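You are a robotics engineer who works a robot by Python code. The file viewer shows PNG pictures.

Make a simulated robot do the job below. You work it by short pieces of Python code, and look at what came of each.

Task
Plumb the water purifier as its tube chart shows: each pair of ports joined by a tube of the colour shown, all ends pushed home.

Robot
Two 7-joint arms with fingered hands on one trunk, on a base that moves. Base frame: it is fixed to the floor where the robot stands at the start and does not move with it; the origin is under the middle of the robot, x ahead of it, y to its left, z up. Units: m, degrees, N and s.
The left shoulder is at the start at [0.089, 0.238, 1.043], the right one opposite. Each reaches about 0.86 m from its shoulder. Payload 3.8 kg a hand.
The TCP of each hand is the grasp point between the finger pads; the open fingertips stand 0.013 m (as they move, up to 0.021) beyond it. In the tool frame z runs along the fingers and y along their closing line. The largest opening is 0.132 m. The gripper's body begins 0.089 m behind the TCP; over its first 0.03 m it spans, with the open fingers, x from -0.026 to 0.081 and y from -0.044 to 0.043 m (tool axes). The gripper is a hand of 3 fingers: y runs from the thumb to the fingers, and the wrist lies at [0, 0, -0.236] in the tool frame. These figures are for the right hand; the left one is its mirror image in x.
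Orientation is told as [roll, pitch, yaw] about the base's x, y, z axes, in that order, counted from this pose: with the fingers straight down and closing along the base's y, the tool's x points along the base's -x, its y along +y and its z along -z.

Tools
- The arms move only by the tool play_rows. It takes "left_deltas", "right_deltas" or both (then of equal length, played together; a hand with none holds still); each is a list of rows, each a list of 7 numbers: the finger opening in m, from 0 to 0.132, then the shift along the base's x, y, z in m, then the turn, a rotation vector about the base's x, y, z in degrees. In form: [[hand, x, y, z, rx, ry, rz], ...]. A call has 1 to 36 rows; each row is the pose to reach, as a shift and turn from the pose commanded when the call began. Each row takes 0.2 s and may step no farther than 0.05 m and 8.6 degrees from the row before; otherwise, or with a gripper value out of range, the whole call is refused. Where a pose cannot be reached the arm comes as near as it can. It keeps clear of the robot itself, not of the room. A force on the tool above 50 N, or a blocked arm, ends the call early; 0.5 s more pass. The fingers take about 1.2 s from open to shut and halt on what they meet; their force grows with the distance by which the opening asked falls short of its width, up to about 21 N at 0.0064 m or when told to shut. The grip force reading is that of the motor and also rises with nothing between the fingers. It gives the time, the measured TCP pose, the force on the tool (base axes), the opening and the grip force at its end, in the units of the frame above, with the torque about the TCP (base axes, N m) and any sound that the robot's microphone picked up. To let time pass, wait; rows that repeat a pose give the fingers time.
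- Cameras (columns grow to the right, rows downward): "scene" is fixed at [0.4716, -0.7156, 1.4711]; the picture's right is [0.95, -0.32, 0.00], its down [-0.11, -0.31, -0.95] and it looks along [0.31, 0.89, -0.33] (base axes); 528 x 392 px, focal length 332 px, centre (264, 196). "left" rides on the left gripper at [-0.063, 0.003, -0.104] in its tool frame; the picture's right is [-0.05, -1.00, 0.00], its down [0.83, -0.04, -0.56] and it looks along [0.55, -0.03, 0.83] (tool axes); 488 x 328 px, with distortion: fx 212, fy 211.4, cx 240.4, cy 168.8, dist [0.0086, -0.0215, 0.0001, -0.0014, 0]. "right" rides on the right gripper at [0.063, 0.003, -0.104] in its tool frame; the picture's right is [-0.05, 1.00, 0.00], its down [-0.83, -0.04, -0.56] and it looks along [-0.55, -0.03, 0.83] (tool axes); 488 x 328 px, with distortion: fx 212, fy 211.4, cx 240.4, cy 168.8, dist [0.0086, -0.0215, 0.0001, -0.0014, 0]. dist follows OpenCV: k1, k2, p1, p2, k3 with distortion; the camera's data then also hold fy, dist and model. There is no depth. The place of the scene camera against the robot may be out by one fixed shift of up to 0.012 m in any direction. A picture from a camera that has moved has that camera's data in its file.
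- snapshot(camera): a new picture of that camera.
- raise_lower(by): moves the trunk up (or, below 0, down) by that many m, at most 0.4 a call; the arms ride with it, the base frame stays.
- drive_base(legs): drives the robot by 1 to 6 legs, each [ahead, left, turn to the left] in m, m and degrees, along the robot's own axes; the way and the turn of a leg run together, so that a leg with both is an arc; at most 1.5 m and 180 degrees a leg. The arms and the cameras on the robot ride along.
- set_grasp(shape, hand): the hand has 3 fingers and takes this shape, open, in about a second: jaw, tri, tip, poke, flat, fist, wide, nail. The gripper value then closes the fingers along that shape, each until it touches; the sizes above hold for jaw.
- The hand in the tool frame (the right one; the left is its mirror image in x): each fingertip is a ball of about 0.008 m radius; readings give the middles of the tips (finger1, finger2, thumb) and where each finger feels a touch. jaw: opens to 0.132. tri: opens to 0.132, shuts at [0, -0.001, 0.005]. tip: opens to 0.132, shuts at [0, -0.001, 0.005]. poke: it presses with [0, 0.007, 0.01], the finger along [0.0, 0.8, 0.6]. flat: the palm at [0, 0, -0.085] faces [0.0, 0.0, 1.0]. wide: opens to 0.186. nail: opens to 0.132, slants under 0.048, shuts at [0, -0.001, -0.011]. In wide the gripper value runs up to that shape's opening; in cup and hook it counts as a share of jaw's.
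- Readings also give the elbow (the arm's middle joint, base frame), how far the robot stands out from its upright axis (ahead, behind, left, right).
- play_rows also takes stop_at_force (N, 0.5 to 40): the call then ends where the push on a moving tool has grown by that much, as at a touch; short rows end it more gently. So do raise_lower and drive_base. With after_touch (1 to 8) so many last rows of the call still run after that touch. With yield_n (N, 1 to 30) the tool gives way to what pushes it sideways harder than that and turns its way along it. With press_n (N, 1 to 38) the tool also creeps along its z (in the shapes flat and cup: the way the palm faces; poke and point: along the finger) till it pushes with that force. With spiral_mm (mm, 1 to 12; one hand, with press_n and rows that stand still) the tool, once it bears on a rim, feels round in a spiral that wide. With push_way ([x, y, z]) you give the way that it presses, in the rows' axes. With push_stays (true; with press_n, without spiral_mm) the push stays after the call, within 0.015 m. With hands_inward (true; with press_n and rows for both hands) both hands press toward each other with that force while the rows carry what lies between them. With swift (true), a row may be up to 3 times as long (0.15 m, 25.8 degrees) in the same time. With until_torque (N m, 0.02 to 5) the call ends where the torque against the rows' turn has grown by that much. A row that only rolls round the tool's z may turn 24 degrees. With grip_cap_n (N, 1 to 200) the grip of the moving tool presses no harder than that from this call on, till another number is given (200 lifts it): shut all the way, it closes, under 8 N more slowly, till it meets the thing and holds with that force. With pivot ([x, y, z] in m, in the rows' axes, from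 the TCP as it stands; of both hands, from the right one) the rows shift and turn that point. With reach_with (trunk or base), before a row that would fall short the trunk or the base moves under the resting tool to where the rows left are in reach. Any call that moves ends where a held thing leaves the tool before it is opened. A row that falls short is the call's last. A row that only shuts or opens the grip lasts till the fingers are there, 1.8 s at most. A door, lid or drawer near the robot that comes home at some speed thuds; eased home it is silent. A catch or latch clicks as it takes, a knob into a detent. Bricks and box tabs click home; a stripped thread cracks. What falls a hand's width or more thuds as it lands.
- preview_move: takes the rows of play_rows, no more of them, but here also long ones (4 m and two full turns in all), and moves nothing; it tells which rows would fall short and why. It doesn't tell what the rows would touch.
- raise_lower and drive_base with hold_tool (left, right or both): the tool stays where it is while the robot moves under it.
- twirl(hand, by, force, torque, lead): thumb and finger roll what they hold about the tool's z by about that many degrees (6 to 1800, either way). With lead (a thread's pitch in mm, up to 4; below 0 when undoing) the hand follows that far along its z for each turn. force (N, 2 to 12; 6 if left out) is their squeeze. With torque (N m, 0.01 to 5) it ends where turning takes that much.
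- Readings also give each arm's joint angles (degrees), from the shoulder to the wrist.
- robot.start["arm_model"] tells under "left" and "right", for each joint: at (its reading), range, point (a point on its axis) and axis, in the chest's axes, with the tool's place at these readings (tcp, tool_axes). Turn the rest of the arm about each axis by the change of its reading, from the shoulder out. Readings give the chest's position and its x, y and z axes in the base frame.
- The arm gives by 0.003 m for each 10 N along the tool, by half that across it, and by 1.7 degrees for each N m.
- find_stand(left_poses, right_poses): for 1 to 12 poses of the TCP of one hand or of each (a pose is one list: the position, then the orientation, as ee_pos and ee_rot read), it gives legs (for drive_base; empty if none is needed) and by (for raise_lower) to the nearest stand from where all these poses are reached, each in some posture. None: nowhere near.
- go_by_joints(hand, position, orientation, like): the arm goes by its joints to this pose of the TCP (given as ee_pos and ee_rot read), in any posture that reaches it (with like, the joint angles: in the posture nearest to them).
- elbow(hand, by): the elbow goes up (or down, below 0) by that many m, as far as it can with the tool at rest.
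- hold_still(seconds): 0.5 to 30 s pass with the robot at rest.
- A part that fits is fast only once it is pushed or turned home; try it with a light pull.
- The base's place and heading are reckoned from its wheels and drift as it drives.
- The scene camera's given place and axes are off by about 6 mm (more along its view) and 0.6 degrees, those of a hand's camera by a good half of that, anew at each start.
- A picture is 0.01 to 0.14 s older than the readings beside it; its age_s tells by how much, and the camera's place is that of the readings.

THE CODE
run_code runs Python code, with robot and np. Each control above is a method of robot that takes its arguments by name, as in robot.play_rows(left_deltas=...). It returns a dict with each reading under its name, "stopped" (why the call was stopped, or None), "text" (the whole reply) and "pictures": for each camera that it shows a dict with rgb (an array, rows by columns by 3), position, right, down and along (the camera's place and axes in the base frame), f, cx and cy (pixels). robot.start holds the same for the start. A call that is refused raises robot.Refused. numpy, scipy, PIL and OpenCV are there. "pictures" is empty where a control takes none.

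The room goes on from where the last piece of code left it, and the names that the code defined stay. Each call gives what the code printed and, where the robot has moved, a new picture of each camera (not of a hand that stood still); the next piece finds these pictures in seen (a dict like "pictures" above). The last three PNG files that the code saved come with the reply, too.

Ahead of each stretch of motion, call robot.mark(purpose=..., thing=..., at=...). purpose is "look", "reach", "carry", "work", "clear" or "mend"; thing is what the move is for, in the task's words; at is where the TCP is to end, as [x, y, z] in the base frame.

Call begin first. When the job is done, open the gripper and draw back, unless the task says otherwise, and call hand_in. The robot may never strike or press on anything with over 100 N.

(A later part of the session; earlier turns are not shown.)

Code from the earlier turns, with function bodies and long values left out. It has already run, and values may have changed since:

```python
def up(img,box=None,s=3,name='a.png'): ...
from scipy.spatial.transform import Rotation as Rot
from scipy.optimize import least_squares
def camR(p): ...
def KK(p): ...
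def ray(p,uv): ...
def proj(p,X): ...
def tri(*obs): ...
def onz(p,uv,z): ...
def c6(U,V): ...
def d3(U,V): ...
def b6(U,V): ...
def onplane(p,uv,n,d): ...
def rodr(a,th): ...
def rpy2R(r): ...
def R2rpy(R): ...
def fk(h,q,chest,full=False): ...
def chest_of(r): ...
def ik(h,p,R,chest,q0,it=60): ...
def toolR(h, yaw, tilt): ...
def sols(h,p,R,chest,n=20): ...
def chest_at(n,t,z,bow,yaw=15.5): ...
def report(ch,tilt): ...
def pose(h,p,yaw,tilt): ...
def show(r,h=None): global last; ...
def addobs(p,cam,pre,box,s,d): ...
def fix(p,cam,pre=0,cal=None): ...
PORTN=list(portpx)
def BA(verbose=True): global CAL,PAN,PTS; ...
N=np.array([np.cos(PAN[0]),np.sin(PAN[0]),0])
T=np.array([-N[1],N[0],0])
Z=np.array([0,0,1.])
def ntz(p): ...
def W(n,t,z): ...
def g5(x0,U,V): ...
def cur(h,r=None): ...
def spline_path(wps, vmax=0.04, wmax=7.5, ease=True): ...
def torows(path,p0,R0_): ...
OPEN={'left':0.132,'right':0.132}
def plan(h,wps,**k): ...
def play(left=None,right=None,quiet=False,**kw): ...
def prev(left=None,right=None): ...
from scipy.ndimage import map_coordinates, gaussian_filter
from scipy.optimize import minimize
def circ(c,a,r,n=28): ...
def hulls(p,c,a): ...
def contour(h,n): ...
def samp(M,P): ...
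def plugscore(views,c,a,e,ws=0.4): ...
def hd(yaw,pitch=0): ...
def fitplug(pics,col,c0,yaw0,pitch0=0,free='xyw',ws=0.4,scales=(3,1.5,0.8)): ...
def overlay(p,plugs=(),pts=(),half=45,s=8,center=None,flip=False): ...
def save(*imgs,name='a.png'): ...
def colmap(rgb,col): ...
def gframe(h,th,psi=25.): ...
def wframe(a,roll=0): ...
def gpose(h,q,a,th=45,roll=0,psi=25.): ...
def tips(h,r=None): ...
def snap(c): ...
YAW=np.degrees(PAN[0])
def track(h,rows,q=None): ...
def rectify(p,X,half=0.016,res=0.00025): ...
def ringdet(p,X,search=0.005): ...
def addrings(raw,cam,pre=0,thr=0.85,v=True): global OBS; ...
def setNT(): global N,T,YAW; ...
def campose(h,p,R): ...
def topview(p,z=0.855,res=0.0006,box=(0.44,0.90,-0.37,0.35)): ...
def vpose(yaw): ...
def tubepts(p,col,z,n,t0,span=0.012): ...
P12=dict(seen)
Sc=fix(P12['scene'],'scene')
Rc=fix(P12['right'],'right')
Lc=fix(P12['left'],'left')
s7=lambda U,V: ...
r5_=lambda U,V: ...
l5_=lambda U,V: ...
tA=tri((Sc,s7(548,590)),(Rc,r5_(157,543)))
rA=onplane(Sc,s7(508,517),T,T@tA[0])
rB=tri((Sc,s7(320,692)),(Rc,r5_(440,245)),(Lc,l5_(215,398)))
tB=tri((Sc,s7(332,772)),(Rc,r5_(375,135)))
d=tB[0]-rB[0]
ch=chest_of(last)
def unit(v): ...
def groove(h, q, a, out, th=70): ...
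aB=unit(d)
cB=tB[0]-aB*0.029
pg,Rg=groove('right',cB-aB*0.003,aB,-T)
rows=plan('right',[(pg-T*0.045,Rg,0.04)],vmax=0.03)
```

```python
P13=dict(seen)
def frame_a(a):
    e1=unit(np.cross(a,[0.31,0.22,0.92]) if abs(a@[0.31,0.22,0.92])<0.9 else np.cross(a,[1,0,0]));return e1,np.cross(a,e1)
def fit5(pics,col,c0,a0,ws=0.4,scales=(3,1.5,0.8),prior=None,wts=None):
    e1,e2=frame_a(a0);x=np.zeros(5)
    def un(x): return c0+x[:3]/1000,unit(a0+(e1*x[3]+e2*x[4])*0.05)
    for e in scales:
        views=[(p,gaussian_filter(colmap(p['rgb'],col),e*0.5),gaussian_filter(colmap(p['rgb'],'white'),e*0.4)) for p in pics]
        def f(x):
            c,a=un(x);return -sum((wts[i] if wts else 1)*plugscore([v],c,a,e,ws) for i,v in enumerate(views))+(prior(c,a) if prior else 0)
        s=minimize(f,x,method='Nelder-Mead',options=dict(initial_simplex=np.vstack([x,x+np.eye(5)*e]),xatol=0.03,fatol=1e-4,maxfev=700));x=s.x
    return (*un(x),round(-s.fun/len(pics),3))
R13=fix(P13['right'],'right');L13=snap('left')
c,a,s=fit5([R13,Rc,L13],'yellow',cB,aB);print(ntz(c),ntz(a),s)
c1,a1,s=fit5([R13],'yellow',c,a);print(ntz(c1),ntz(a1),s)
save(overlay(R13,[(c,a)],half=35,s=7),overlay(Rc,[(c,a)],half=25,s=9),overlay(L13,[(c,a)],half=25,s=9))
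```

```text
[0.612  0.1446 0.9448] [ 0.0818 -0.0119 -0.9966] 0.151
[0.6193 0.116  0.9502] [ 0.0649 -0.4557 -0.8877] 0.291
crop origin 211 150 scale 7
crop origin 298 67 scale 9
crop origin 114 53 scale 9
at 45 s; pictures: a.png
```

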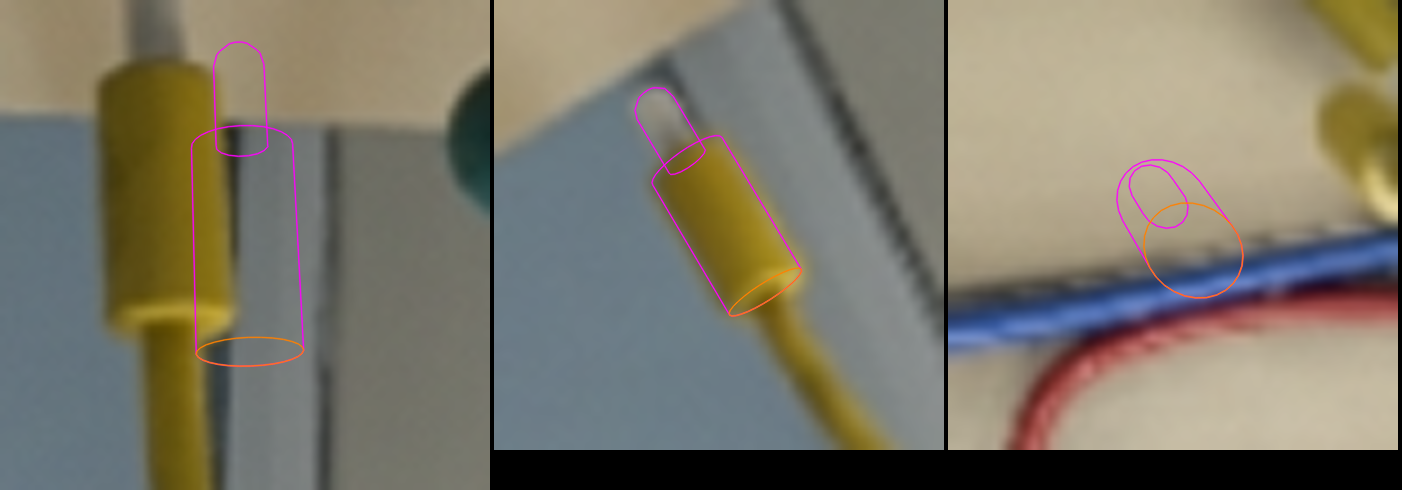

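```python
ims=[]
for i in range(4):
    r=robot.snapshot(camera='right');Rr=fix(r['pictures']['right'],'right');Ll=snap('left')
    print(r.get('clock'),r['text'][:60])
    ims.append(np.vstack([overlay(Rr,half=35,s=5,center=(235,175)),overlay(Ll,half=35,s=5,center=(158,75))]))
save(*ims)
```

```text
None taken
crop origin 200 140 scale 5
crop origin 123 40 scale 5
None taken
crop origin 200 140 scale 5
crop origin 123 40 scale 5
None taken
crop origin 200 140 scale 5
crop origin 123 40 scale 5
None taken
crop origin 200 140 scale 5
crop origin 123 40 scale 5
at 45 s; pictures: a.png
```

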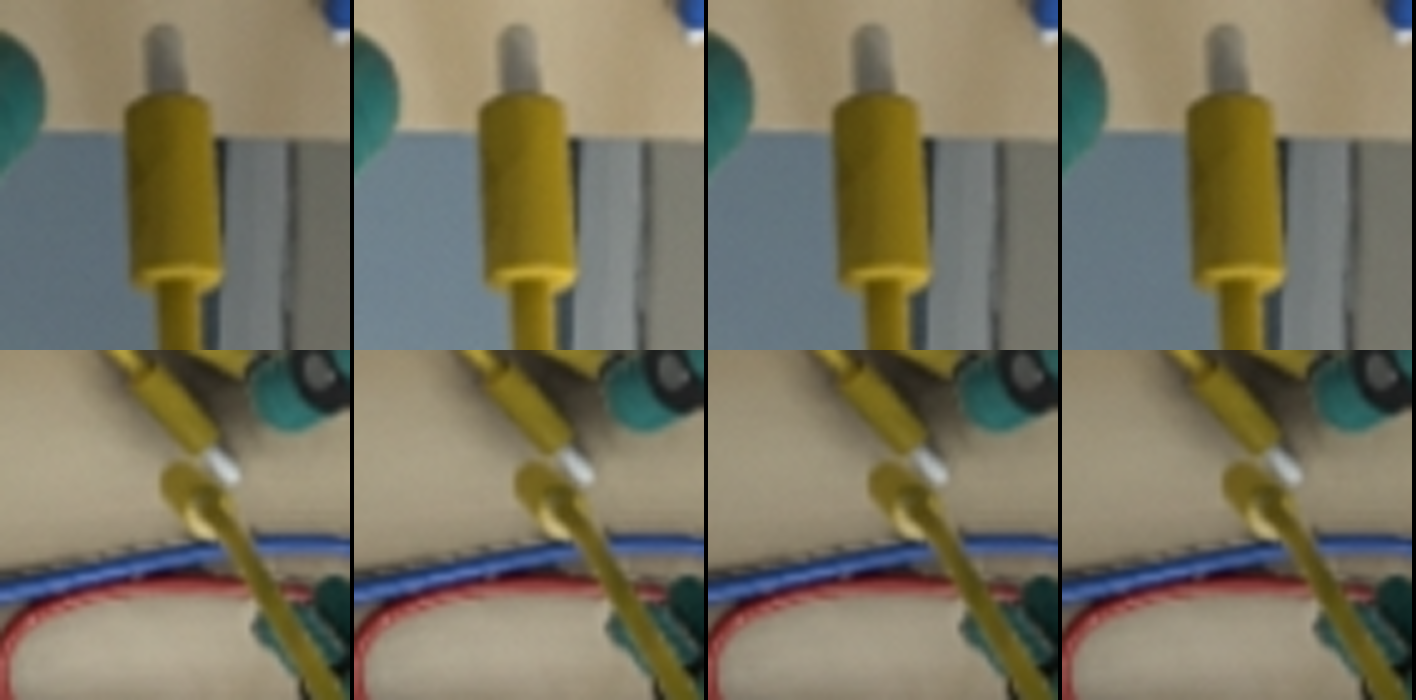

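```python
rB=tri((Rr,(200+177/5,140+282/5)),(Ll,(123+208/5,40+165/5)));fB=tri((Rr,(200+167/5,140+103/5)),(Ll,(123+182/5,40+133/5)))
print(ntz(rB[0]),rB[1],ntz(fB[0]),fB[1],np.linalg.norm(rB[0]-fB[0]))
c,a,s=fit5([Rr,Ll],'yellow',(rB[0]+fB[0])/2,unit(fB[0]-rB[0]),scales=(1.5,0.8));print(ntz(c),ntz(a),s)
save(overlay(Rr,[(c,a)],half=38,s=6),overlay(Ll,[(c,a)],half=22,s=10))
```

```text
[0.6178 0.1164 0.9634] [0.0001, 0.0001] [0.6215 0.1159 0.9365] [0.0004, 0.0004] 0.02725846014350956
[0.6192 0.1157 0.9511] [ 0.0929  0.0377 -0.995 ] 0.224
crop origin 196 141 scale 6
crop origin 140 48 scale 10
at 45 s; pictures: a.png
```

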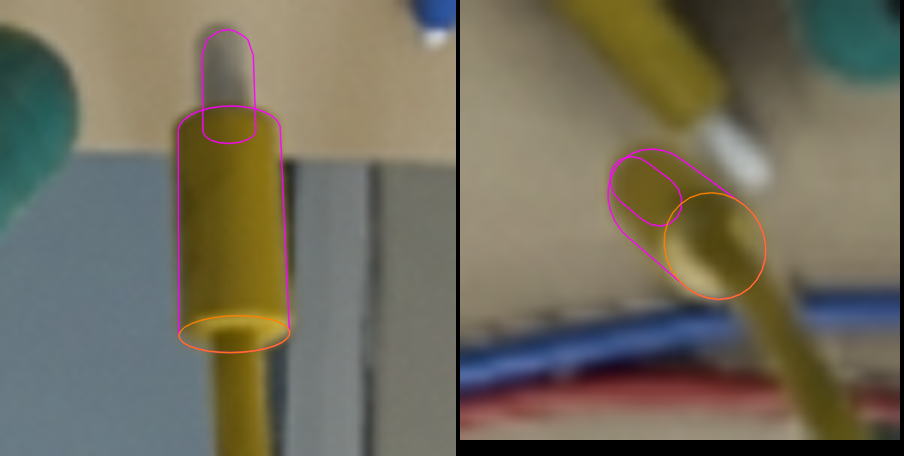

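```python
SR=0.0065
pg,Rg=groove('right',c-a*0.003,a,-T,th=68)
rows=plan('right',[(pg,Rg,0.024)],vmax=0.015,wmax=4)
r=play(right=rows)
Ra=snap('right');ta=tips('right');La=snap('left')
c2,a2,s=fit5([Ra,La],'yellow',c,a,scales=(2,0.8),wts=[1,0.5]);p,R=cur('right');print(R.T@(c2-p),R.T@a2,s)
save(overlay(Ra,[(c2,a2)],ta,half=55,s=6,center=(243,155)),overlay(La,[(c2,a2)],ta,half=33,s=10))
```

```text
stopped: None t 46.5
right pos [0.5632, 0.282, 0.9594] rot [-5.9, -24.0, 108.2] F [-1.0, 0.0, -0.1] M [-0.02, -0.04, 0.0] w 0.0275 gf 2.7 q [84.8, 29.9, -62.8, 101.4, 77.5, -74.5, -94.6]
right joints allow a turn about the tool's z of: [290.0, -80.0]
[0.0028 0.0009 0.008 ] [0.371  0.0185 0.9285] 0.117
crop origin 188 100 scale 6
crop origin 129 36 scale 10
at 46 s; pictures: scene, right, a.png
```

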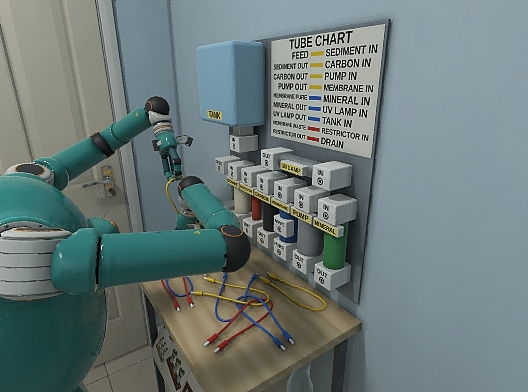

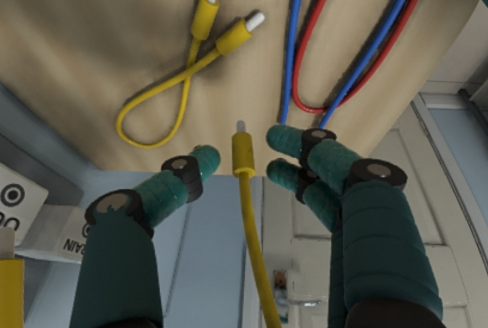

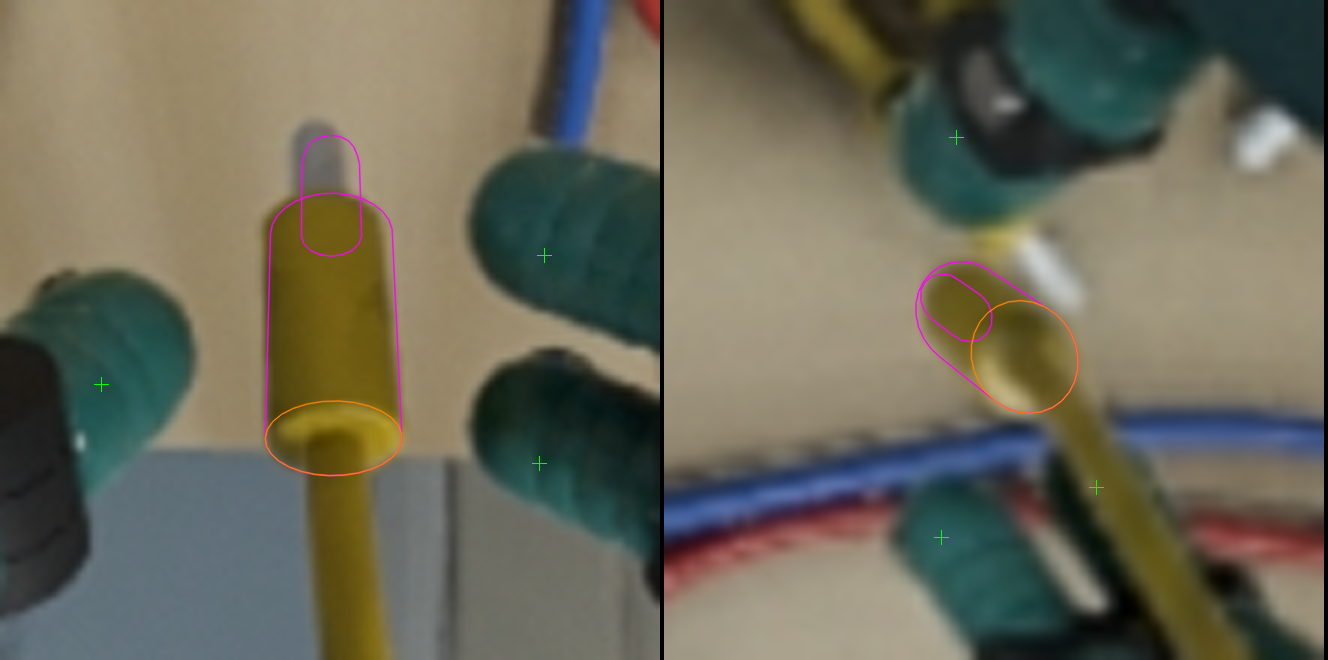

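```python
dd=a2*0.0012+cur('right')[1][:,0]*0.001
r=play(right=[[0.016,*dd,0,0,0],[0,*dd,0,0,0],[0,*dd,0,0,0]],grip_cap_n=10);print(r['right_fingertips'])
Ra=snap('right');ta=tips('right');La=snap('left')
c2,a2,s=fit5([Ra,La],'yellow',c2,a2,scales=(2,0.8),wts=[1,0.5]);p,R=cur('right');print(R.T@(c2-p),R.T@a2,s)
save(overlay(Ra,[(c2,a2)],ta,half=45,s=8,center=(243,155)),overlay(La,[(c2,a2)],ta,half=33,s=10))
```

```text
stopped: None t 48.3
right pos [0.564, 0.2793, 0.9574] rot [-5.8, -24.0, 108.1] F [-0.4, -0.1, 0.1] M [-0.02, 0.02, 0.02] w 0.0029 gf 7.8 q [84.5, 30.1, -62.9, 101.6, 77.4, -74.3, -94.8]
left_mean force: [0.08, -0.1, -0.09]
right_mean force: [-0.32, -0.31, 0.05]
right_touch: [[0.0055, 0.0041, 0.0103], [-0.0081, 0.0077, 0.0042], [-0.0028, -0.0011, 0.0037]]
right joints allow a turn about the tool's z of: [290.0, -80.0]
[[0.0127, 0.0058, 0.0046], [-0.0121, 0.0119, 0.0051], [0.0003, -0.0082, 0.0036]]
[-0.0059  0.0035 -0.0041] [0.5419 0.2132 0.813 ] 0.107
crop origin 198 110 scale 8
crop origin 131 41 scale 10
at 48 s; pictures: scene, right, a.png
```

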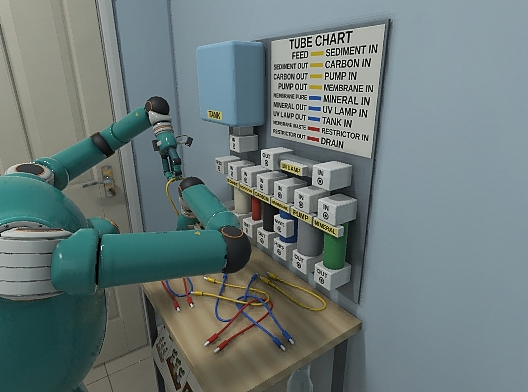

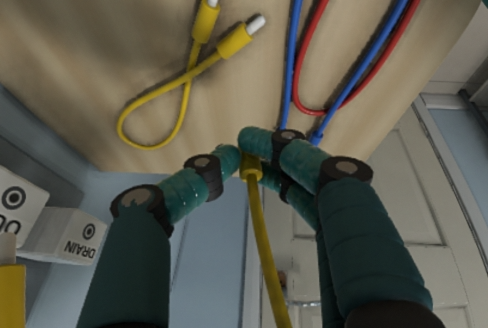

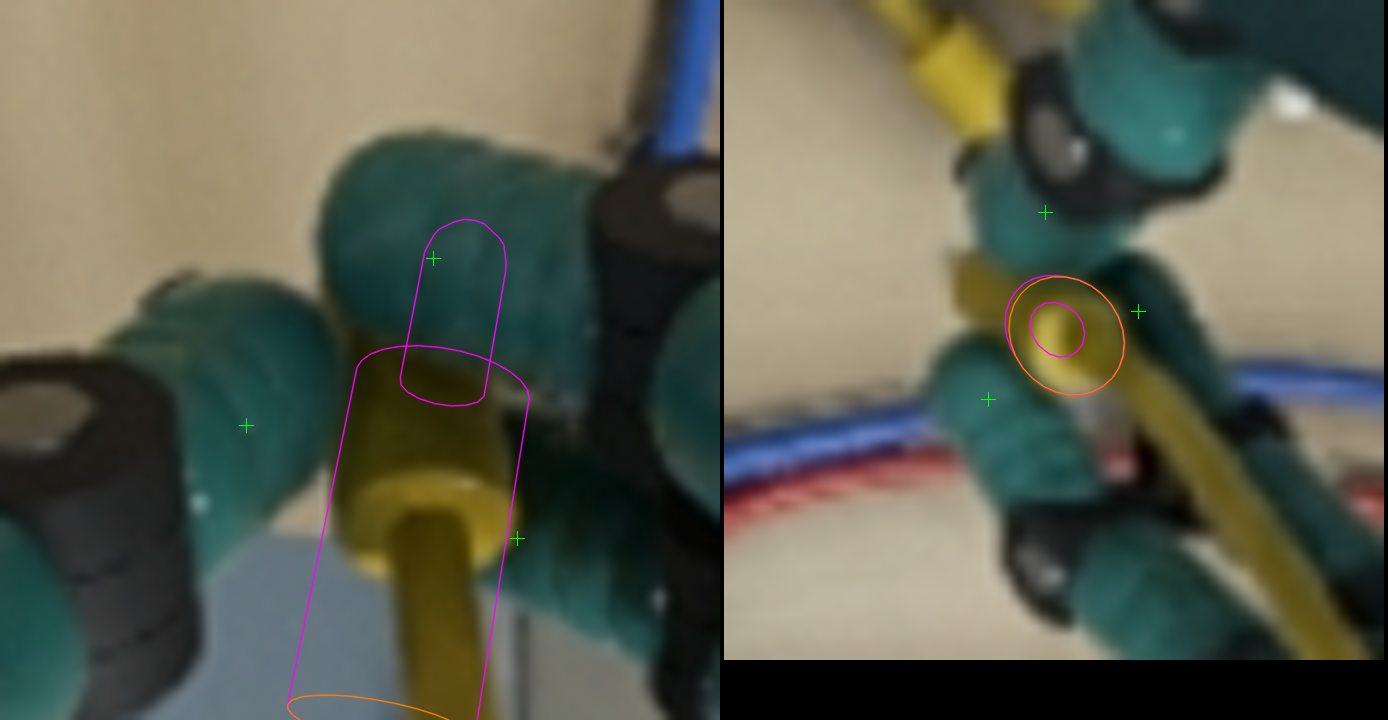

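```python
def hold_pose(ct,at,c_w,a_w,out):
    # hand pose that puts the held plug (ct,at in tool frame) at c_w along a_w, with tool vector cam toward 'out'
    def fr(a,o): o=unit(o-a*(o@a));return np.c_[a,o,np.cross(a,o)]
    R=fr(a_w,out[1])@fr(at,np.array([1. if out[0]=='right' else -1.,0,0])).T
    return c_w-R@ct,R
ct=np.array([-0.001,0.002,0.006]);at=unit([0.37,0,0.93])
outR=unit(-T*0.87+Z*0.5)
pR,RR=hold_pose(ct,at,PTS['PUMP_OUT']-N*0.055,N,('right',outR))
p0,R=cur('right')
pm,Rm=hold_pose(ct,at,W(0.67,-0.06,0.97),unit(N*0.75-Z*0.66),('right',unit(-T+Z*0.1)))
rowsR=plan('right',[(pm,Rm,0),(pR,RR,0)],vmax=0.025,wmax=6)
RL=rodr(N,np.radians(-32))@vpose(YAW+100);pL=W(0.705,-0.07,1.085)
rowsL=plan('left',[(pL,RL,0)],vmax=0.013,wmax=5)
print(len(rowsR),len(rowsL))
prev(left=rowsL,right=rowsR)
for o in track('right',rowsR)[::3]: print(o[0].round(0),o[1],o[2])
for o in track('left',rowsL)[::4]: print(o[0].round(0),o[1],o[2])
print(proj(campose('left',pL,RL),[PTS['PUMP_OUT']-N*0.055,PTS['PUMP_OUT']]),ntz(campose('left',pL,RL)['position']))
```

```text
17 22
22 rows: every row is in reach
left fingertips at the last pose, as now bent (base frame): [[0.685, 0.138, 1.088], [0.695, 0.119, 1.1], [0.704, 0.136, 1.093]]
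right fingertips at the last pose, as now bent (base frame): [[0.78, -0.001, 0.971], [0.768, 0.013, 0.954], [0.772, 0.014, 0.978]]
[ 84.  32. -63. 105.  75. -74. -94.] True [ 0.5456 -0.288   1.1337]
[ 81.  45. -65. 120.  59. -72. -93.] True [ 0.5252 -0.3559  1.1424]
[ 75.  57. -67. 132.  40. -68. -94.] True [ 0.4852 -0.4225  1.1421]
[ 69.  67. -69. 136.  21. -62. -99.] True [ 0.445  -0.4654  1.1412]
[  62.   73.  -71.  133.    1.  -54. -104.] True [ 0.4094 -0.4928  1.1387]
[  53.   77.  -70.  126.  -24.  -44. -101.] True [ 0.3764 -0.5111  1.1301]
[ 89.  68. -42. 108. -61.  88. -25.] True [0.464  0.4721 1.2378]
[ 92.  63. -48. 105. -64.  84.  -4.] True [0.4869 0.4457 1.2383]
[ 95.  57. -53. 100. -67.  80.  16.] True [0.5071 0.4166 1.2386]
[ 97.  51. -58.  95. -69.  76.  35.] True [0.5243 0.3847 1.2386]
[ 99.  45. -63.  88. -70.  73.  53.] True [0.5384 0.3497 1.2379]
[101.  38. -66.  80. -70.  71.  71.] True [0.5489 0.3111 1.2364]
[[260.7736 134.7756]
 [298.1452 142.727 ]] [0.6941 0.0367 1.1377]
at 48 s; pictures: scene
```

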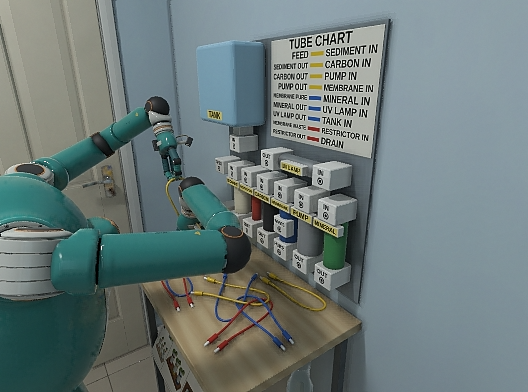

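```python
from scipy.spatial.transform import Slerp
from scipy.ndimage import gaussian_filter1d
def plan2(wl,wr,vmax=0.03,wmax=7):
    # same number of waypoints per hand; both timed together
    Ws={'left':[(*cur('left'),OPEN['left'])]+list(wl),'right':[(*cur('right'),OPEN['right'])]+list(wr)}
    seg=[max([0.3]+[max(np.linalg.norm(w[i+1][0]-w[i][0])/vmax,np.degrees(Rot.from_matrix(w[i+1][1]@w[i][1].T).magnitude())/wmax) for w in Ws.values()]) for i in range(len(wl))]
    s=np.r_[0,np.cumsum(seg)];u=np.linspace(0,s[-1],400);n=int(np.ceil(s[-1]));w=np.r_[0.55,np.ones(max(n-1,0)),0.5];idx=np.round(np.cumsum(w)/w.sum()*399).astype(int)
    sg=min(0.8/(u[1]-u[0]),60);out=[]
    def sm(A):
        n=len(A);E=np.concatenate([2*A[0]-A[:0:-1],A,2*A[-1]-A[-2::-1]]);return gaussian_filter1d(E,sg,axis=0)[n-1:2*n-1]
    for h,wps in Ws.items():
        P=sm(np.array([np.interp(u,s,[x[0][i] for x in wps]) for i in range(3)]).T)
        Q=Slerp(s,Rot.from_matrix([x[1] for x in wps]))(u).as_quat()
        for i in range(1,len(Q)):
            if Q[i]@Q[i-1]<0:Q[i]*=-1
        Q=sm(Q);O=np.interp(u,s,[x[2] for x in wps])
        out.append(torows([(P[i],Rot.from_quat(Q[i]).as_matrix(),O[i]) for i in idx],wps[0][0],wps[0][1]))
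    return out
def spheres(h,p,R,o,elbow):
    s=1 if h=='right' else -1;w=o/2
    L=[('tip',[0.012,0.008+w,0.004],0.009),('tip',[-0.012,0.008+w,0.004],0.009),('tip',[0,-0.009-w,0.004],0.009)]
    for x in (0.012,-0.012): L+=[('kn',[x,0.025+w*0.85,-0.012],0.012),('kn',[x,0.04+w*0.5,-0.045],0.014)]
    L+=[('kn',[0,-0.022-w*0.85,-0.014],0.012),('kn',[0,-0.045-w*0.55,-0.045],0.014),('palm',[0,0.018,-0.105],0.03),('palm',[0,-0.018,-0.105],0.03),('body',[0,0,-0.14],0.04),('body',[0,0,-0.185],0.042),('wrist',[0,0,-0.236],0.048),('cam',[s*0.069,0,-0.112],0.022),('cam',[s*0.08,0,-0.128],0.02)]
    out=[(n,p+R@np.array(c),r) for n,c,r in L];wr=p+R@[0,0,-0.236]
    out+=[('arm',wr+(elbow-wr)*f,0.05) for f in (0.25,0.5,0.75,1)]
    return out
BOX={'table':([0.46,-0.365,0.80],[0.90,0.325,0.8505]),'low':([0.803,-0.325,0.952],[0.9,0.29,1.29]),'wall':([0.875,-0.6,0],[1.0,0.6,2]),'tank':([0.765,0.05,1.30],[0.9,0.24,1.56])}
def boxd(P,b): d=np.maximum(np.array(b[0])-P,P-np.array(b[1]));return np.linalg.norm(np.maximum(d,0))+min(d.max(),0)
def check(left=None,right=None,v=True):
    rows={'left':left,'right':right};n=max(len(x) for x in rows.values() if x);st={}
    for h in rows:
        p0,R0_=cur(h);rs=rows[h] or [[OPEN[h],0,0,0,0,0,0]];tr=track(h,rs);st[h]=[]
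        for i in range(n):
            j=min(i,len(rs)-1);w=rs[j];e=tr[j][2];p=p0+w[1:4];R=Rot.from_rotvec(w[4:],degrees=True).as_matrix()@R0_
            st[h].append((p,spheres(h,p,R,w[0],W(*e))))
        if rows[h]:
            m={}
            for i,(p,sp) in enumerate(st[h]):
                for nm,c,r in sp:
                    for b in BOX:
                        d=boxd(ntz(c),BOX[b])-r;k=(b,'tip' if nm=='tip' else 'rest')
                        if d<m.get(k,(9,))[0]: m[k]=(round(float(d),3),nm,i)
            print(h,'end q',tr[-1][0].round(0),'ok',all(t[1] for t in tr),'min|j6|',min(abs(t[0][5]) for t in tr).round(0),{k[0]:x for k,x in m.items() if k[1]=='rest' and x[0]<0.04},{k[0]:x for k,x in m.items() if k[1]=='tip' and x[0]<0.02})
    best=min((round(float(np.linalg.norm(a[1]-b[1])-a[2]-b[2]),3),a[0],b[0],i) for i in range(n) for a in st['left'][i][1] for b in st['right'][i][1])
    ds=[np.linalg.norm(st['left'][i][0]-st['right'][i][0]) for i in range(n)]
    print('rows',n,'hand-hand',best,'TCP dist max/end',max(ds).round(3),ds[-1].round(3))
pl0,Rl0=cur('left');Rlm=Slerp([0,1],Rot.from_matrix([Rl0,RL]))(0.5).as_matrix()
rowsL,rowsR=plan2([(W(0.645,0.07,1.115),Rlm,0),(pL,RL,0)],[(pm,Rm,0),(pR,RR,0)],vmax=0.028,wmax=6.5)
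check(rowsL,rowsR);prev(left=rowsL,right=rowsR)
```

```text
left end q [101.  37. -67.  79. -70.  70.  73.] ok True min|j6| 70.0 {'tank': (0.014, 'wrist', 17)} {}
right end q [  51.   77.  -69.  124.  -29.  -43. -100.] ok True min|j6| 43.0 {} {}
rows 18 hand-hand (0.047, 'tip', 'body', 0) TCP dist max/end 0.21 0.181
18 rows: every row is in reach
left fingertips at the last pose, as now bent (base frame): [[0.685, 0.138, 1.088], [0.695, 0.119, 1.1], [0.704, 0.136, 1.093]]
right fingertips at the last pose, as now bent (base frame): [[0.78, -0.001, 0.971], [0.768, 0.013, 0.954], [0.772, 0.014, 0.978]]
at 48 s; pictures: scene
```

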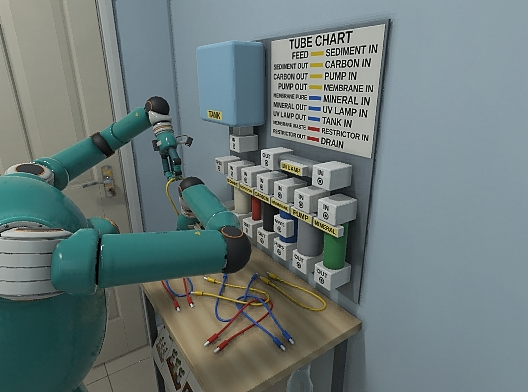

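```python
pL=W(0.695,-0.07,1.085)
rowsL,rowsR=plan2([(W(0.64,0.07,1.115),Rlm,0),(pL,RL,0)],[(pm,Rm,0),(pR,RR,0)],vmax=0.028,wmax=6.5)
robot.mark(purpose='carry',thing='yellow tube to PUMP OUT',at=pR.tolist())
r=play(left=rowsL,right=rowsR);print(r['right_fingertips'],r['left_fingertips'])
```

```text
stopped: None t 52.3
left pos [0.6871, 0.1219, 1.0859] rot [6.3, 31.2, 117.8] F [-0.1, -0.4, -0.2] M [-0.01, -0.03, -0.04] w 0.0003 gf 6.1 q [102.1, 38.0, -66.7, 81.7, -70.6, 69.8, 75.1]
right pos [0.771, 0.0069, 0.9712] rot [-78.1, 27.6, 130.8] F [-0.3, -0.3, -0.2] M [-0.03, 0.0, -0.02] w 0.0016 gf 10.1 q [51.8, 77.5, -69.4, 124.7, -29.6, -42.9, -99.3]
right_touch: [[0.0046, 0.0052, 0.0064], [-0.008, 0.0076, 0.0054], [-0.002, -0.0024, 0.0033]]
left joints allow a turn about the tool's z of: [250.0, -150.0]
right joints allow a turn about the tool's z of: [340.0, -110.0]
[[0.0127, 0.0058, 0.0046], [-0.0126, 0.0108, 0.0045], [-0.0003, -0.0086, 0.0047]] [[-0.0125, 0.0053, -0.0103], [0.0126, 0.0064, -0.0102], [-0.0006, -0.009, -0.0104]]
at 52 s; pictures: scene, right, left
```

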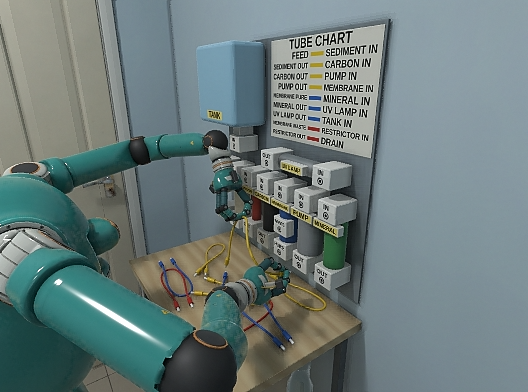

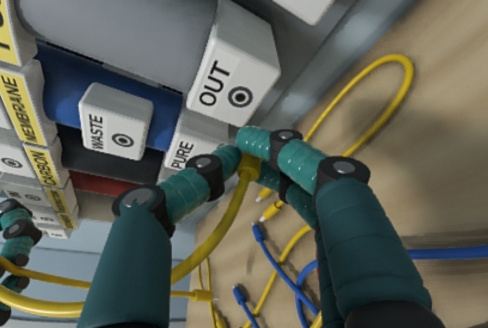

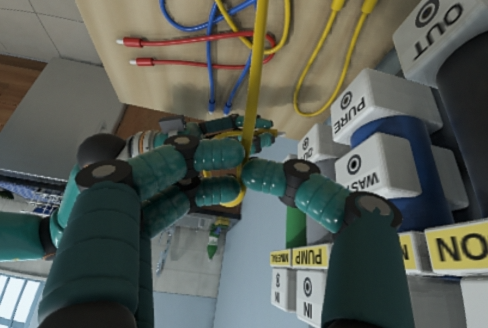

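```python
P14=dict(seen);r14=last
Rr=fix(P14['right'],'right');Ll=fix(P14['left'],'left');Sc=fix(P14['scene'],'scene')
for p,nm in ((Rr,'R'),(Ll,'L')):
    for k in PORTN:
        d_=ringdet(p,PTS[k])
        if d_ and d_[1]>0.8: print(nm,k,np.round(d_[1],2),np.round(np.array(d_[2:])*1e3,1))
p,R=cur('right');pl=[(p+R@ct,R@at)]
save(overlay(Rr,pl,tips('right')+[PTS['PUMP_OUT']],half=58,s=6,center=(243,140)),overlay(Ll,pl,tips('right')+[PTS['PUMP_OUT']],half=35,s=10,center=(275,137)))
save(overlay(Sc,pl,tips('right')+[PTS['PUMP_OUT']],half=45,s=9,center=(270,255)),name='b.png')
```

```text
R CAR_IN 0.93 [-4.6 -0.3]
R PUMP_OUT 0.98 [-0.1  2.6]
R MEM_WASTE 0.97 [-1.5  1.7]
L PUMP_IN 0.95 [ 2.2 -1.3]
L CAR_OUT 0.8 [-0.3  1.7]
L MEM_PURE 0.95 [0.5 0.8]
L PUMP_OUT 0.87 [0.8 0.3]
L MEM_WASTE 0.97 [0.9 0.2]
crop origin 185 82 scale 6
crop origin 240 102 scale 10
crop origin 225 210 scale 9
at 52 s; pictures: a.png, b.png
```

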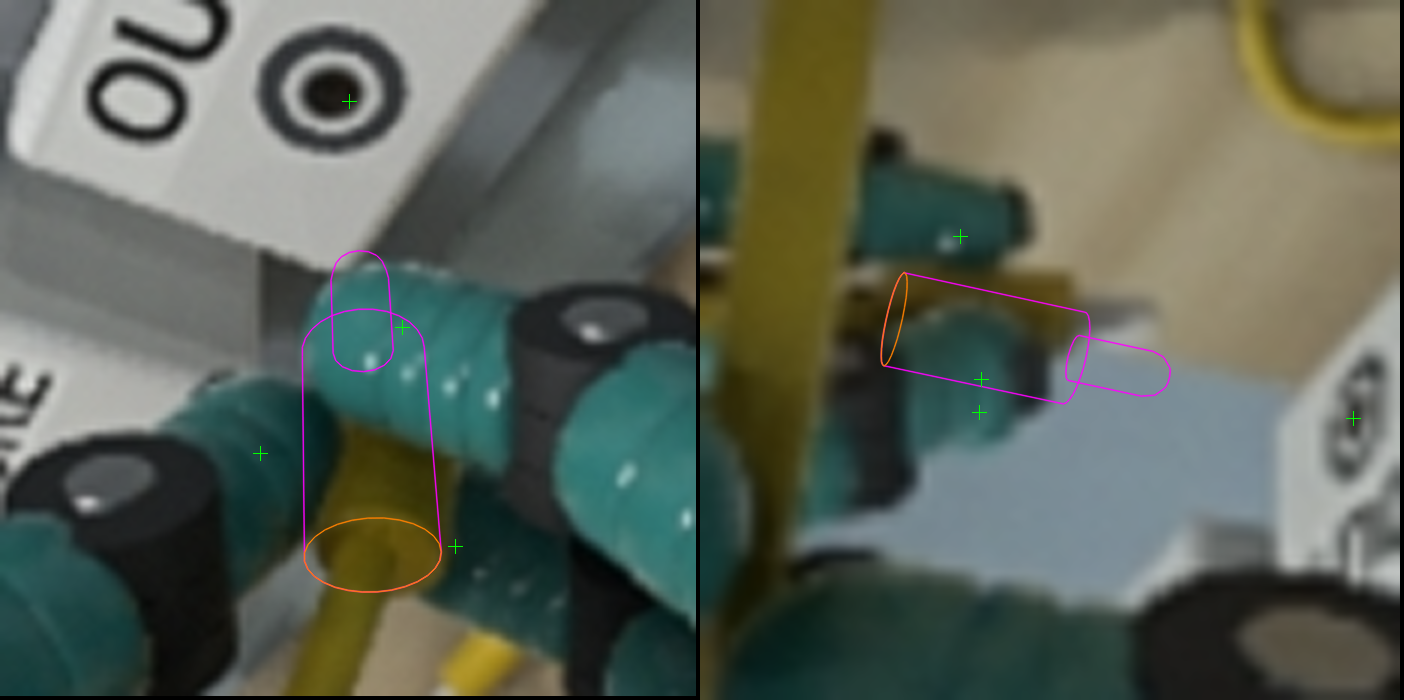

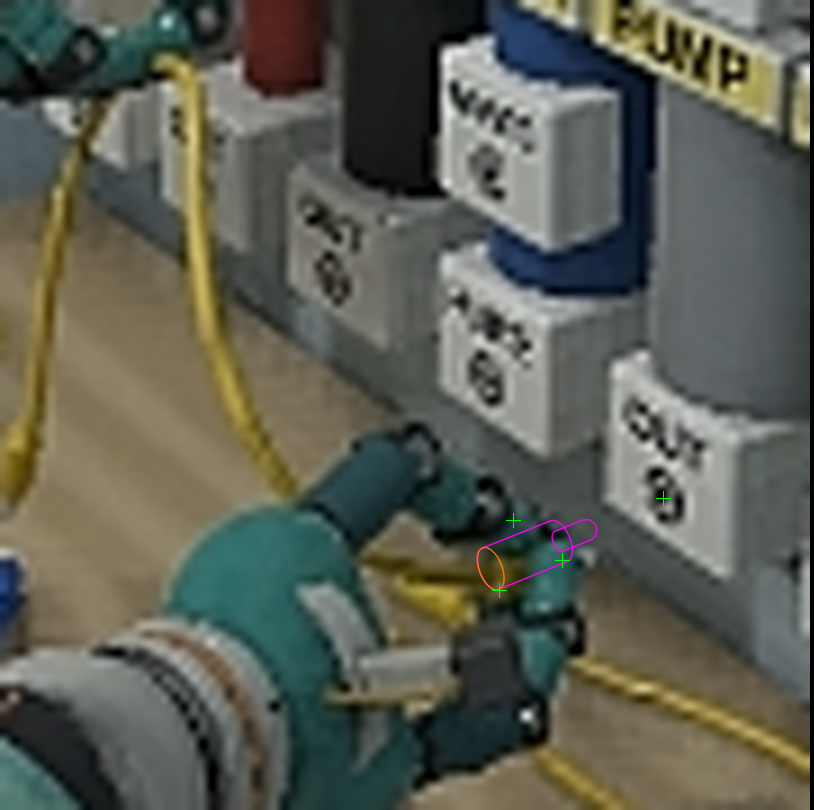

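```python
addrings(P14['right'],'right',v=False);addrings(P14['left'],'left',thr=0.9,v=False);BA();setNT()
Rr=fix(P14['right'],'right');Ll=fix(P14['left'],'left');Sc=fix(P14['scene'],'scene')
def ringrep(p,nm=''):
    for k in PORTN:
        d_=ringdet(p,PTS[k])
        if d_ and d_[1]>0.85: print(nm,k,np.round(d_[1],2),np.round(np.array(d_[2:])*1e3,1),end='; ')
    print()
ringrep(Rr,'R');ringrep(Ll,'L');print(ntz(PTS['PUMP_OUT']))
def solveplug(obs,c0,a0,ft=None,rsum=0.0128,sf=0.001):
    e1,e2=frame_a(a0)
    def un(x): return c0+x[:3]/1000,unit(a0+(e1*x[3]+e2*x[4])*0.05)
    off={'tip':0.027,'front':0.013,'rear':-0.013}
    def res(x):
        c,a=un(x);o=[]
        for p,k,uv,sg in obs:
            if k in off: o+=list((proj(p,c+a*off[k])[0]-uv)/sg)
            else:
                u=proj(p,[c-a*0.013,c+a*0.02]);d=unit(u[1]-u[0]);v=np.array(uv)-u[0];o.append((d[0]*v[1]-d[1]*v[0])/sg)
        for t in ft or []: o.append((np.linalg.norm(np.cross(t-c,a))-rsum)/sf)
        return np.r_[o,x*0.02]
    s=least_squares(res,np.zeros(5));print('res',s.fun[:-5].round(1));return un(s.x)
f6=lambda U,V:(185+U/6,82+V/6);f10=lambda U,V:(240+U/10,102+V/10)
c,a=solveplug([(Rr,'rear',f6(374,548),0.7),(Rr,'axis',f6(398,460),0.7),(Ll,'tip',f10(462,326),0.7),(Ll,'axis',f10(220,315),0.7),(Sc,'tip',(290.6,271.9),0.8)],*pl[0],tips('right'))
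print(ntz(c),ntz(a),R.T@(c-p),R.T@a,'tip',ntz(c+a*0.027-PTS['PUMP_OUT']))
save(overlay(Rr,[(c,a)],[PTS['PUMP_OUT']],half=58,s=6,center=(243,140)),overlay(Ll,[(c,a)],[PTS['PUMP_OUT']],half=35,s=10,center=(275,137)))
```

```text
rms px 0.2732054981793583
{'scene': array([ 0.0013,  0.0079,  0.0134, -0.0067, -0.001 ,  0.0011]), 'right': array([-0.0016, -0.0009, -0.0013, -0.0036,  0.0012, -0.0002]), 'left': array([ 0.0021, -0.0005,  0.0005,  0.004 , -0.0049, -0.0002]), 'odo': array([0.0007, 0.    , 0.0061])}
panel 16.05446898066784 0.8029489552999068
  big right BA1 [ 0.8048 -0.1457]
  big right RB2 [-0.1068 -0.9454]
  big right PUMP_OUT [1.7011 0.243 ]
R CAR_IN 0.93 [-0.6 -0.2]; R PUMP_OUT 0.98 [0.1 0.1]; R MEM_WASTE 0.98 [-0.2  0.1]; 
L PUMP_IN 0.95 [ 0.9 -0.6]; L MEM_PURE 0.96 [-0.   0.1]; L PUMP_OUT 0.87 [-0.8 -0.9]; L MEM_WASTE 0.97 [ 0.2 -0. ]; 
[ 0.8029 -0.2041  0.9695]
res [ 0.5 -0.3  1.2 -0.9  0.2 -0.5  0.3  0.4  1.  -0.7  1. ]
[ 0.7468 -0.2064  0.9649] [ 0.9777 -0.0078 -0.21  ] [-0.0016  0.0053  0.0049] [0.2716 0.1884 0.9438] tip [-0.0298 -0.0025 -0.0102]
crop origin 185 82 scale 6
crop origin 240 102 scale 10
at 52 s; pictures: a.png
```

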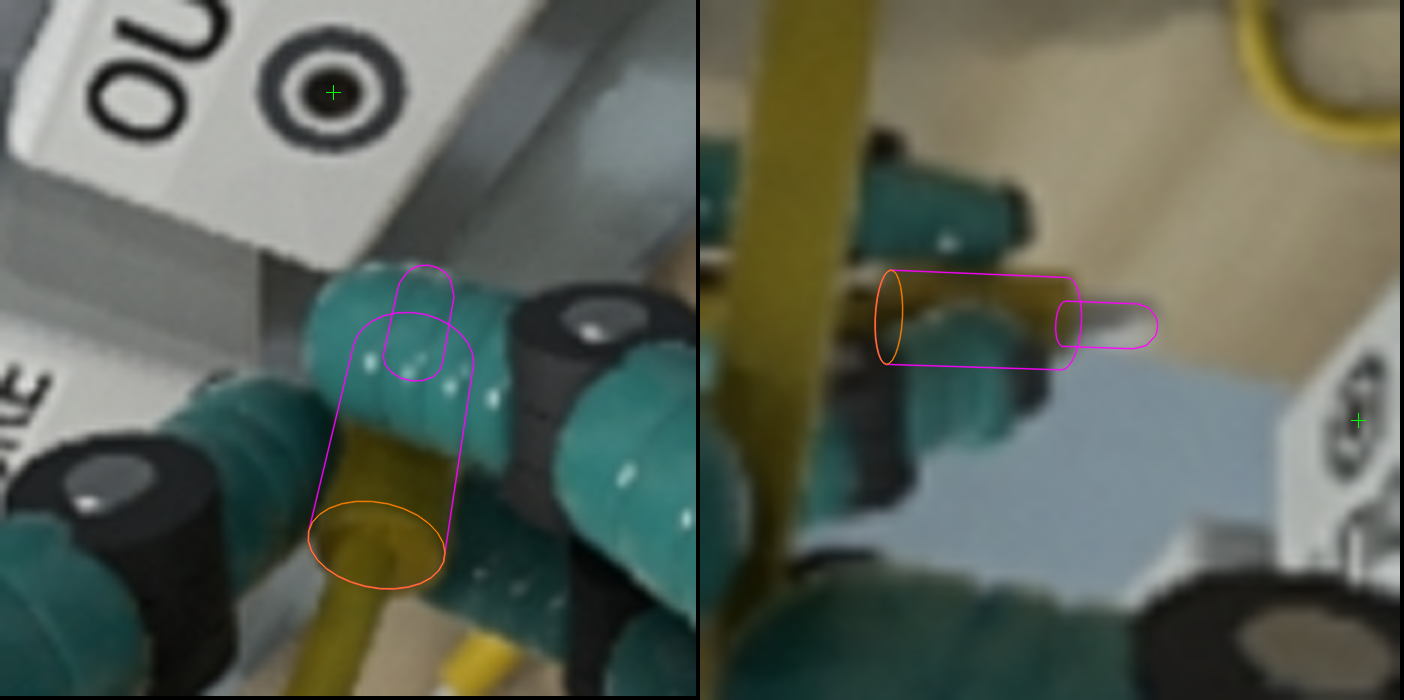

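```python
def align_R(a,b):
    v=np.cross(a,b);s=np.linalg.norm(v);return np.eye(3) if s<1e-9 else rodr(v/s,np.arctan2(s,a@b))
def aim(h,c,a,port,gap,frac=1.0):
    p,R=cur(h);tip=c+a*0.027;Q=align_R(a,unit(a+(N-a)*frac))
    return PTS[port]-N*gap+Q@(p-tip),Q@R
p,R=cur('right');ct,at=R.T@(c-p),R.T@a
pn,Rn=aim('right',c,a,'PUMP_OUT',0.006)
rows=plan('right',[(pn,Rn,0)],vmax=0.01,wmax=4);check(None,rows)
r=play(right=rows);print(r['right_fingertips'])
Rr=snap('right');Ll=snap('left');Sc=snap('scene');p,R=cur('right');pl=[(p+R@ct,R@at)]
print('pred tip',ntz(pl[0][0]+pl[0][1]*0.027-PTS['PUMP_OUT']),ntz(pl[0][1]));ringrep(Rr,'R');ringrep(Ll,'L')
save(overlay(Rr,pl,[PTS['PUMP_OUT']],half=44,s=8,center=(245,150)),overlay(Ll,pl,[PTS['PUMP_OUT']],half=29,s=12,center=(288,137)))
```

```text
right end q [ 46.  71. -65. 116. -51. -44. -91.] ok True min|j6| 43.0 {'low': (0.03, 'kn', 4)} {}
rows 5 hand-hand (0.111, 'tip', 'kn', 0) TCP dist max/end 0.186 0.186
stopped: None t 56.1
right pos [0.7909, 0.0156, 0.9745] rot [-91.1, 31.9, 124.7] F [-0.3, 1.0, 0.0] M [-0.03, 0.0, 0.01] w 0.0008 gf 10.7 q [45.8, 70.3, -65.3, 116.1, -50.9, -43.8, -91.3]
right_touch: [[0.0052, 0.0063, 0.006], [-0.0088, 0.0078, 0.0055], [-0.0016, -0.0028, 0.0035]]
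right joints allow a turn about the tool's z of: [360.0, -90.0]
[[0.0124, 0.0035, 0.0045], [-0.0126, 0.0108, 0.0045], [-0.0003, -0.0086, 0.0047]]
pred tip [-0.0064  0.0006 -0.0003] [ 1.     -0.0009 -0.001 ]
R FEED 0.86 [-3.9  0.1]; R RES_IN 0.86 [-3.6 -1.9]; R CAR_IN 0.92 [0.7 0.2]; R MEM_IN 0.9 [0.8 0.6]; R MEM_WASTE 0.97 [0.3 0. ]; 
L PUMP_IN 0.93 [ 0.9 -0.6]; L MEM_PURE 0.95 [-0.1  0. ]; L PUMP_OUT 0.85 [-1. -1.]; L MEM_WASTE 0.98 [ 0.1 -0. ]; 
crop origin 201 106 scale 8
crop origin 259 108 scale 12
at 56 s; pictures: scene, right, a.png
```

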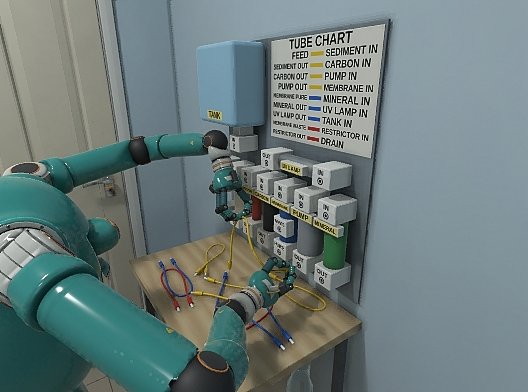

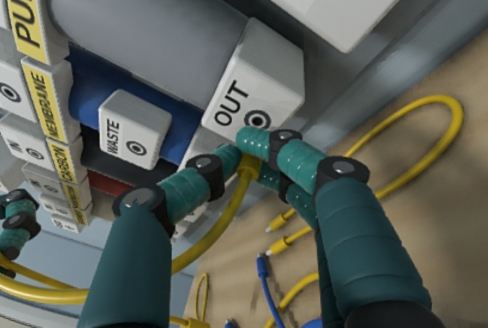

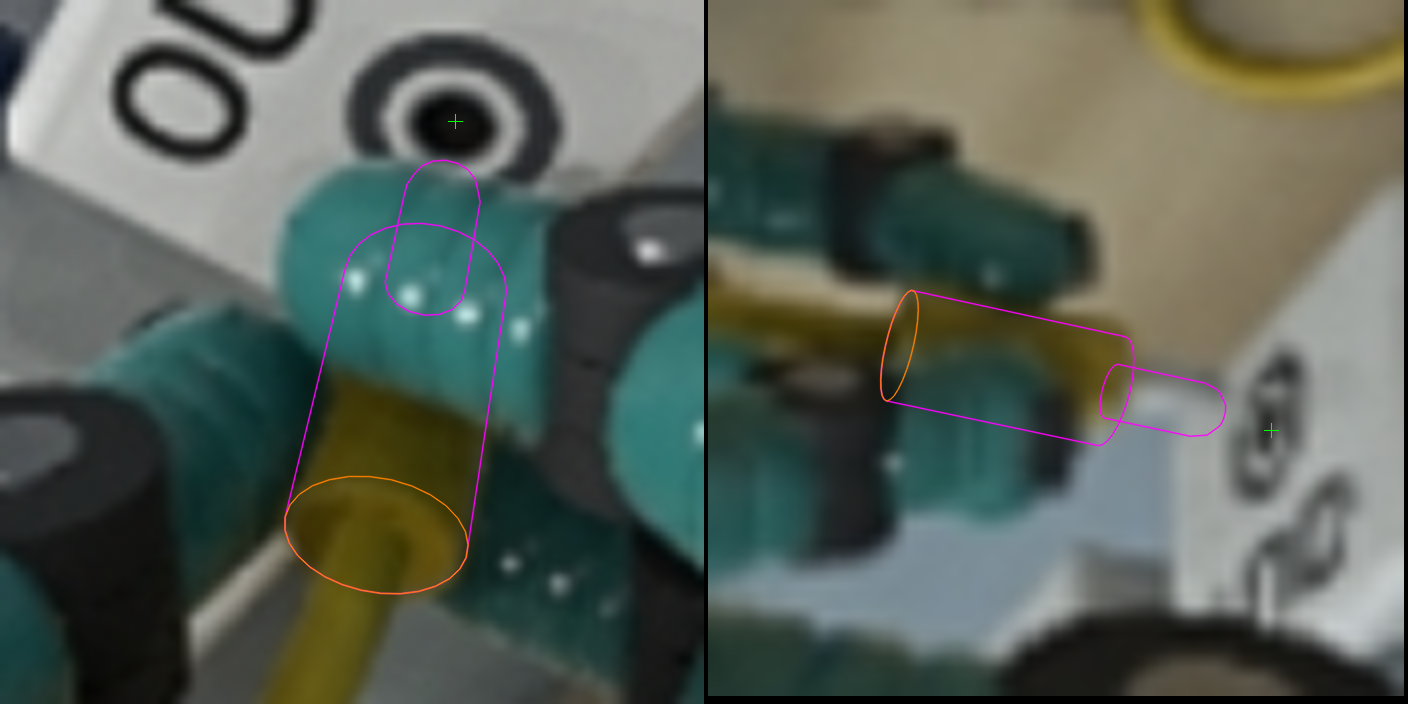

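```python
robot.mark(purpose='work',thing='yellow tube into PUMP OUT',at=(cur('right')[0]+N*0.02).tolist())
d0=Z*0.001-T*0.0005
rows=[[0,*(d0+N*s),0,0,0] for s in (0.003,0.007,0.011,0.015,0.019,0.022)]
r=play(right=rows,stop_at_force=5);print(r['right_fingertips'],ntz(np.array(r['right_contact_force'])))
Rr=snap('right');Ll=snap('left');p,R=cur('right');pl=[(p+R@ct,R@at)]
print('pred tip',ntz(pl[0][0]+pl[0][1]*0.027-PTS['PUMP_OUT']),ntz(pl[0][1]))
save(overlay(Rr,pl,[PTS['PUMP_OUT']],half=44,s=8,center=(245,150)),overlay(Ll,pl,[PTS['PUMP_OUT']],half=29,s=12,center=(288,137)))
```

```text
stopped: stopped in row 6 (right hand): the force on the tool changed by as much as was asked; the commanded pose now lies on the row's line, as far along as the tool got t 58.4
right pos [0.8045, 0.02, 0.9759] rot [-91.1, 32.0, 124.7] F [0.5, -0.3, 0.5] M [0.0, -0.02, -0.02] w 0.0008 gf 9.7 q [47.1, 69.2, -64.9, 113.5, -50.2, -42.1, -91.1]
right_touch: [[0.0056, 0.0056, 0.0069], [-0.0086, 0.0076, 0.0046], [-0.0024, -0.0014, 0.0034]]
right joints allow a turn about the tool's z of: [360.0, -120.0]
stopped in row 6 (right hand): the force on the tool changed by as much as was asked; the commanded pose now lies on the row's line, as far along as the tool got
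[[0.0124, 0.0035, 0.0045], [-0.012, 0.0112, 0.0047], [-0.0003, -0.0086, 0.0047]] [ 0.3975 -0.4266  0.5   ]
pred tip [0.0079 0.001  0.0011] [ 1.     -0.0009 -0.0004]
crop origin 201 106 scale 8
crop origin 259 108 scale 12
at 59 s; pictures: scene, right, a.png
```

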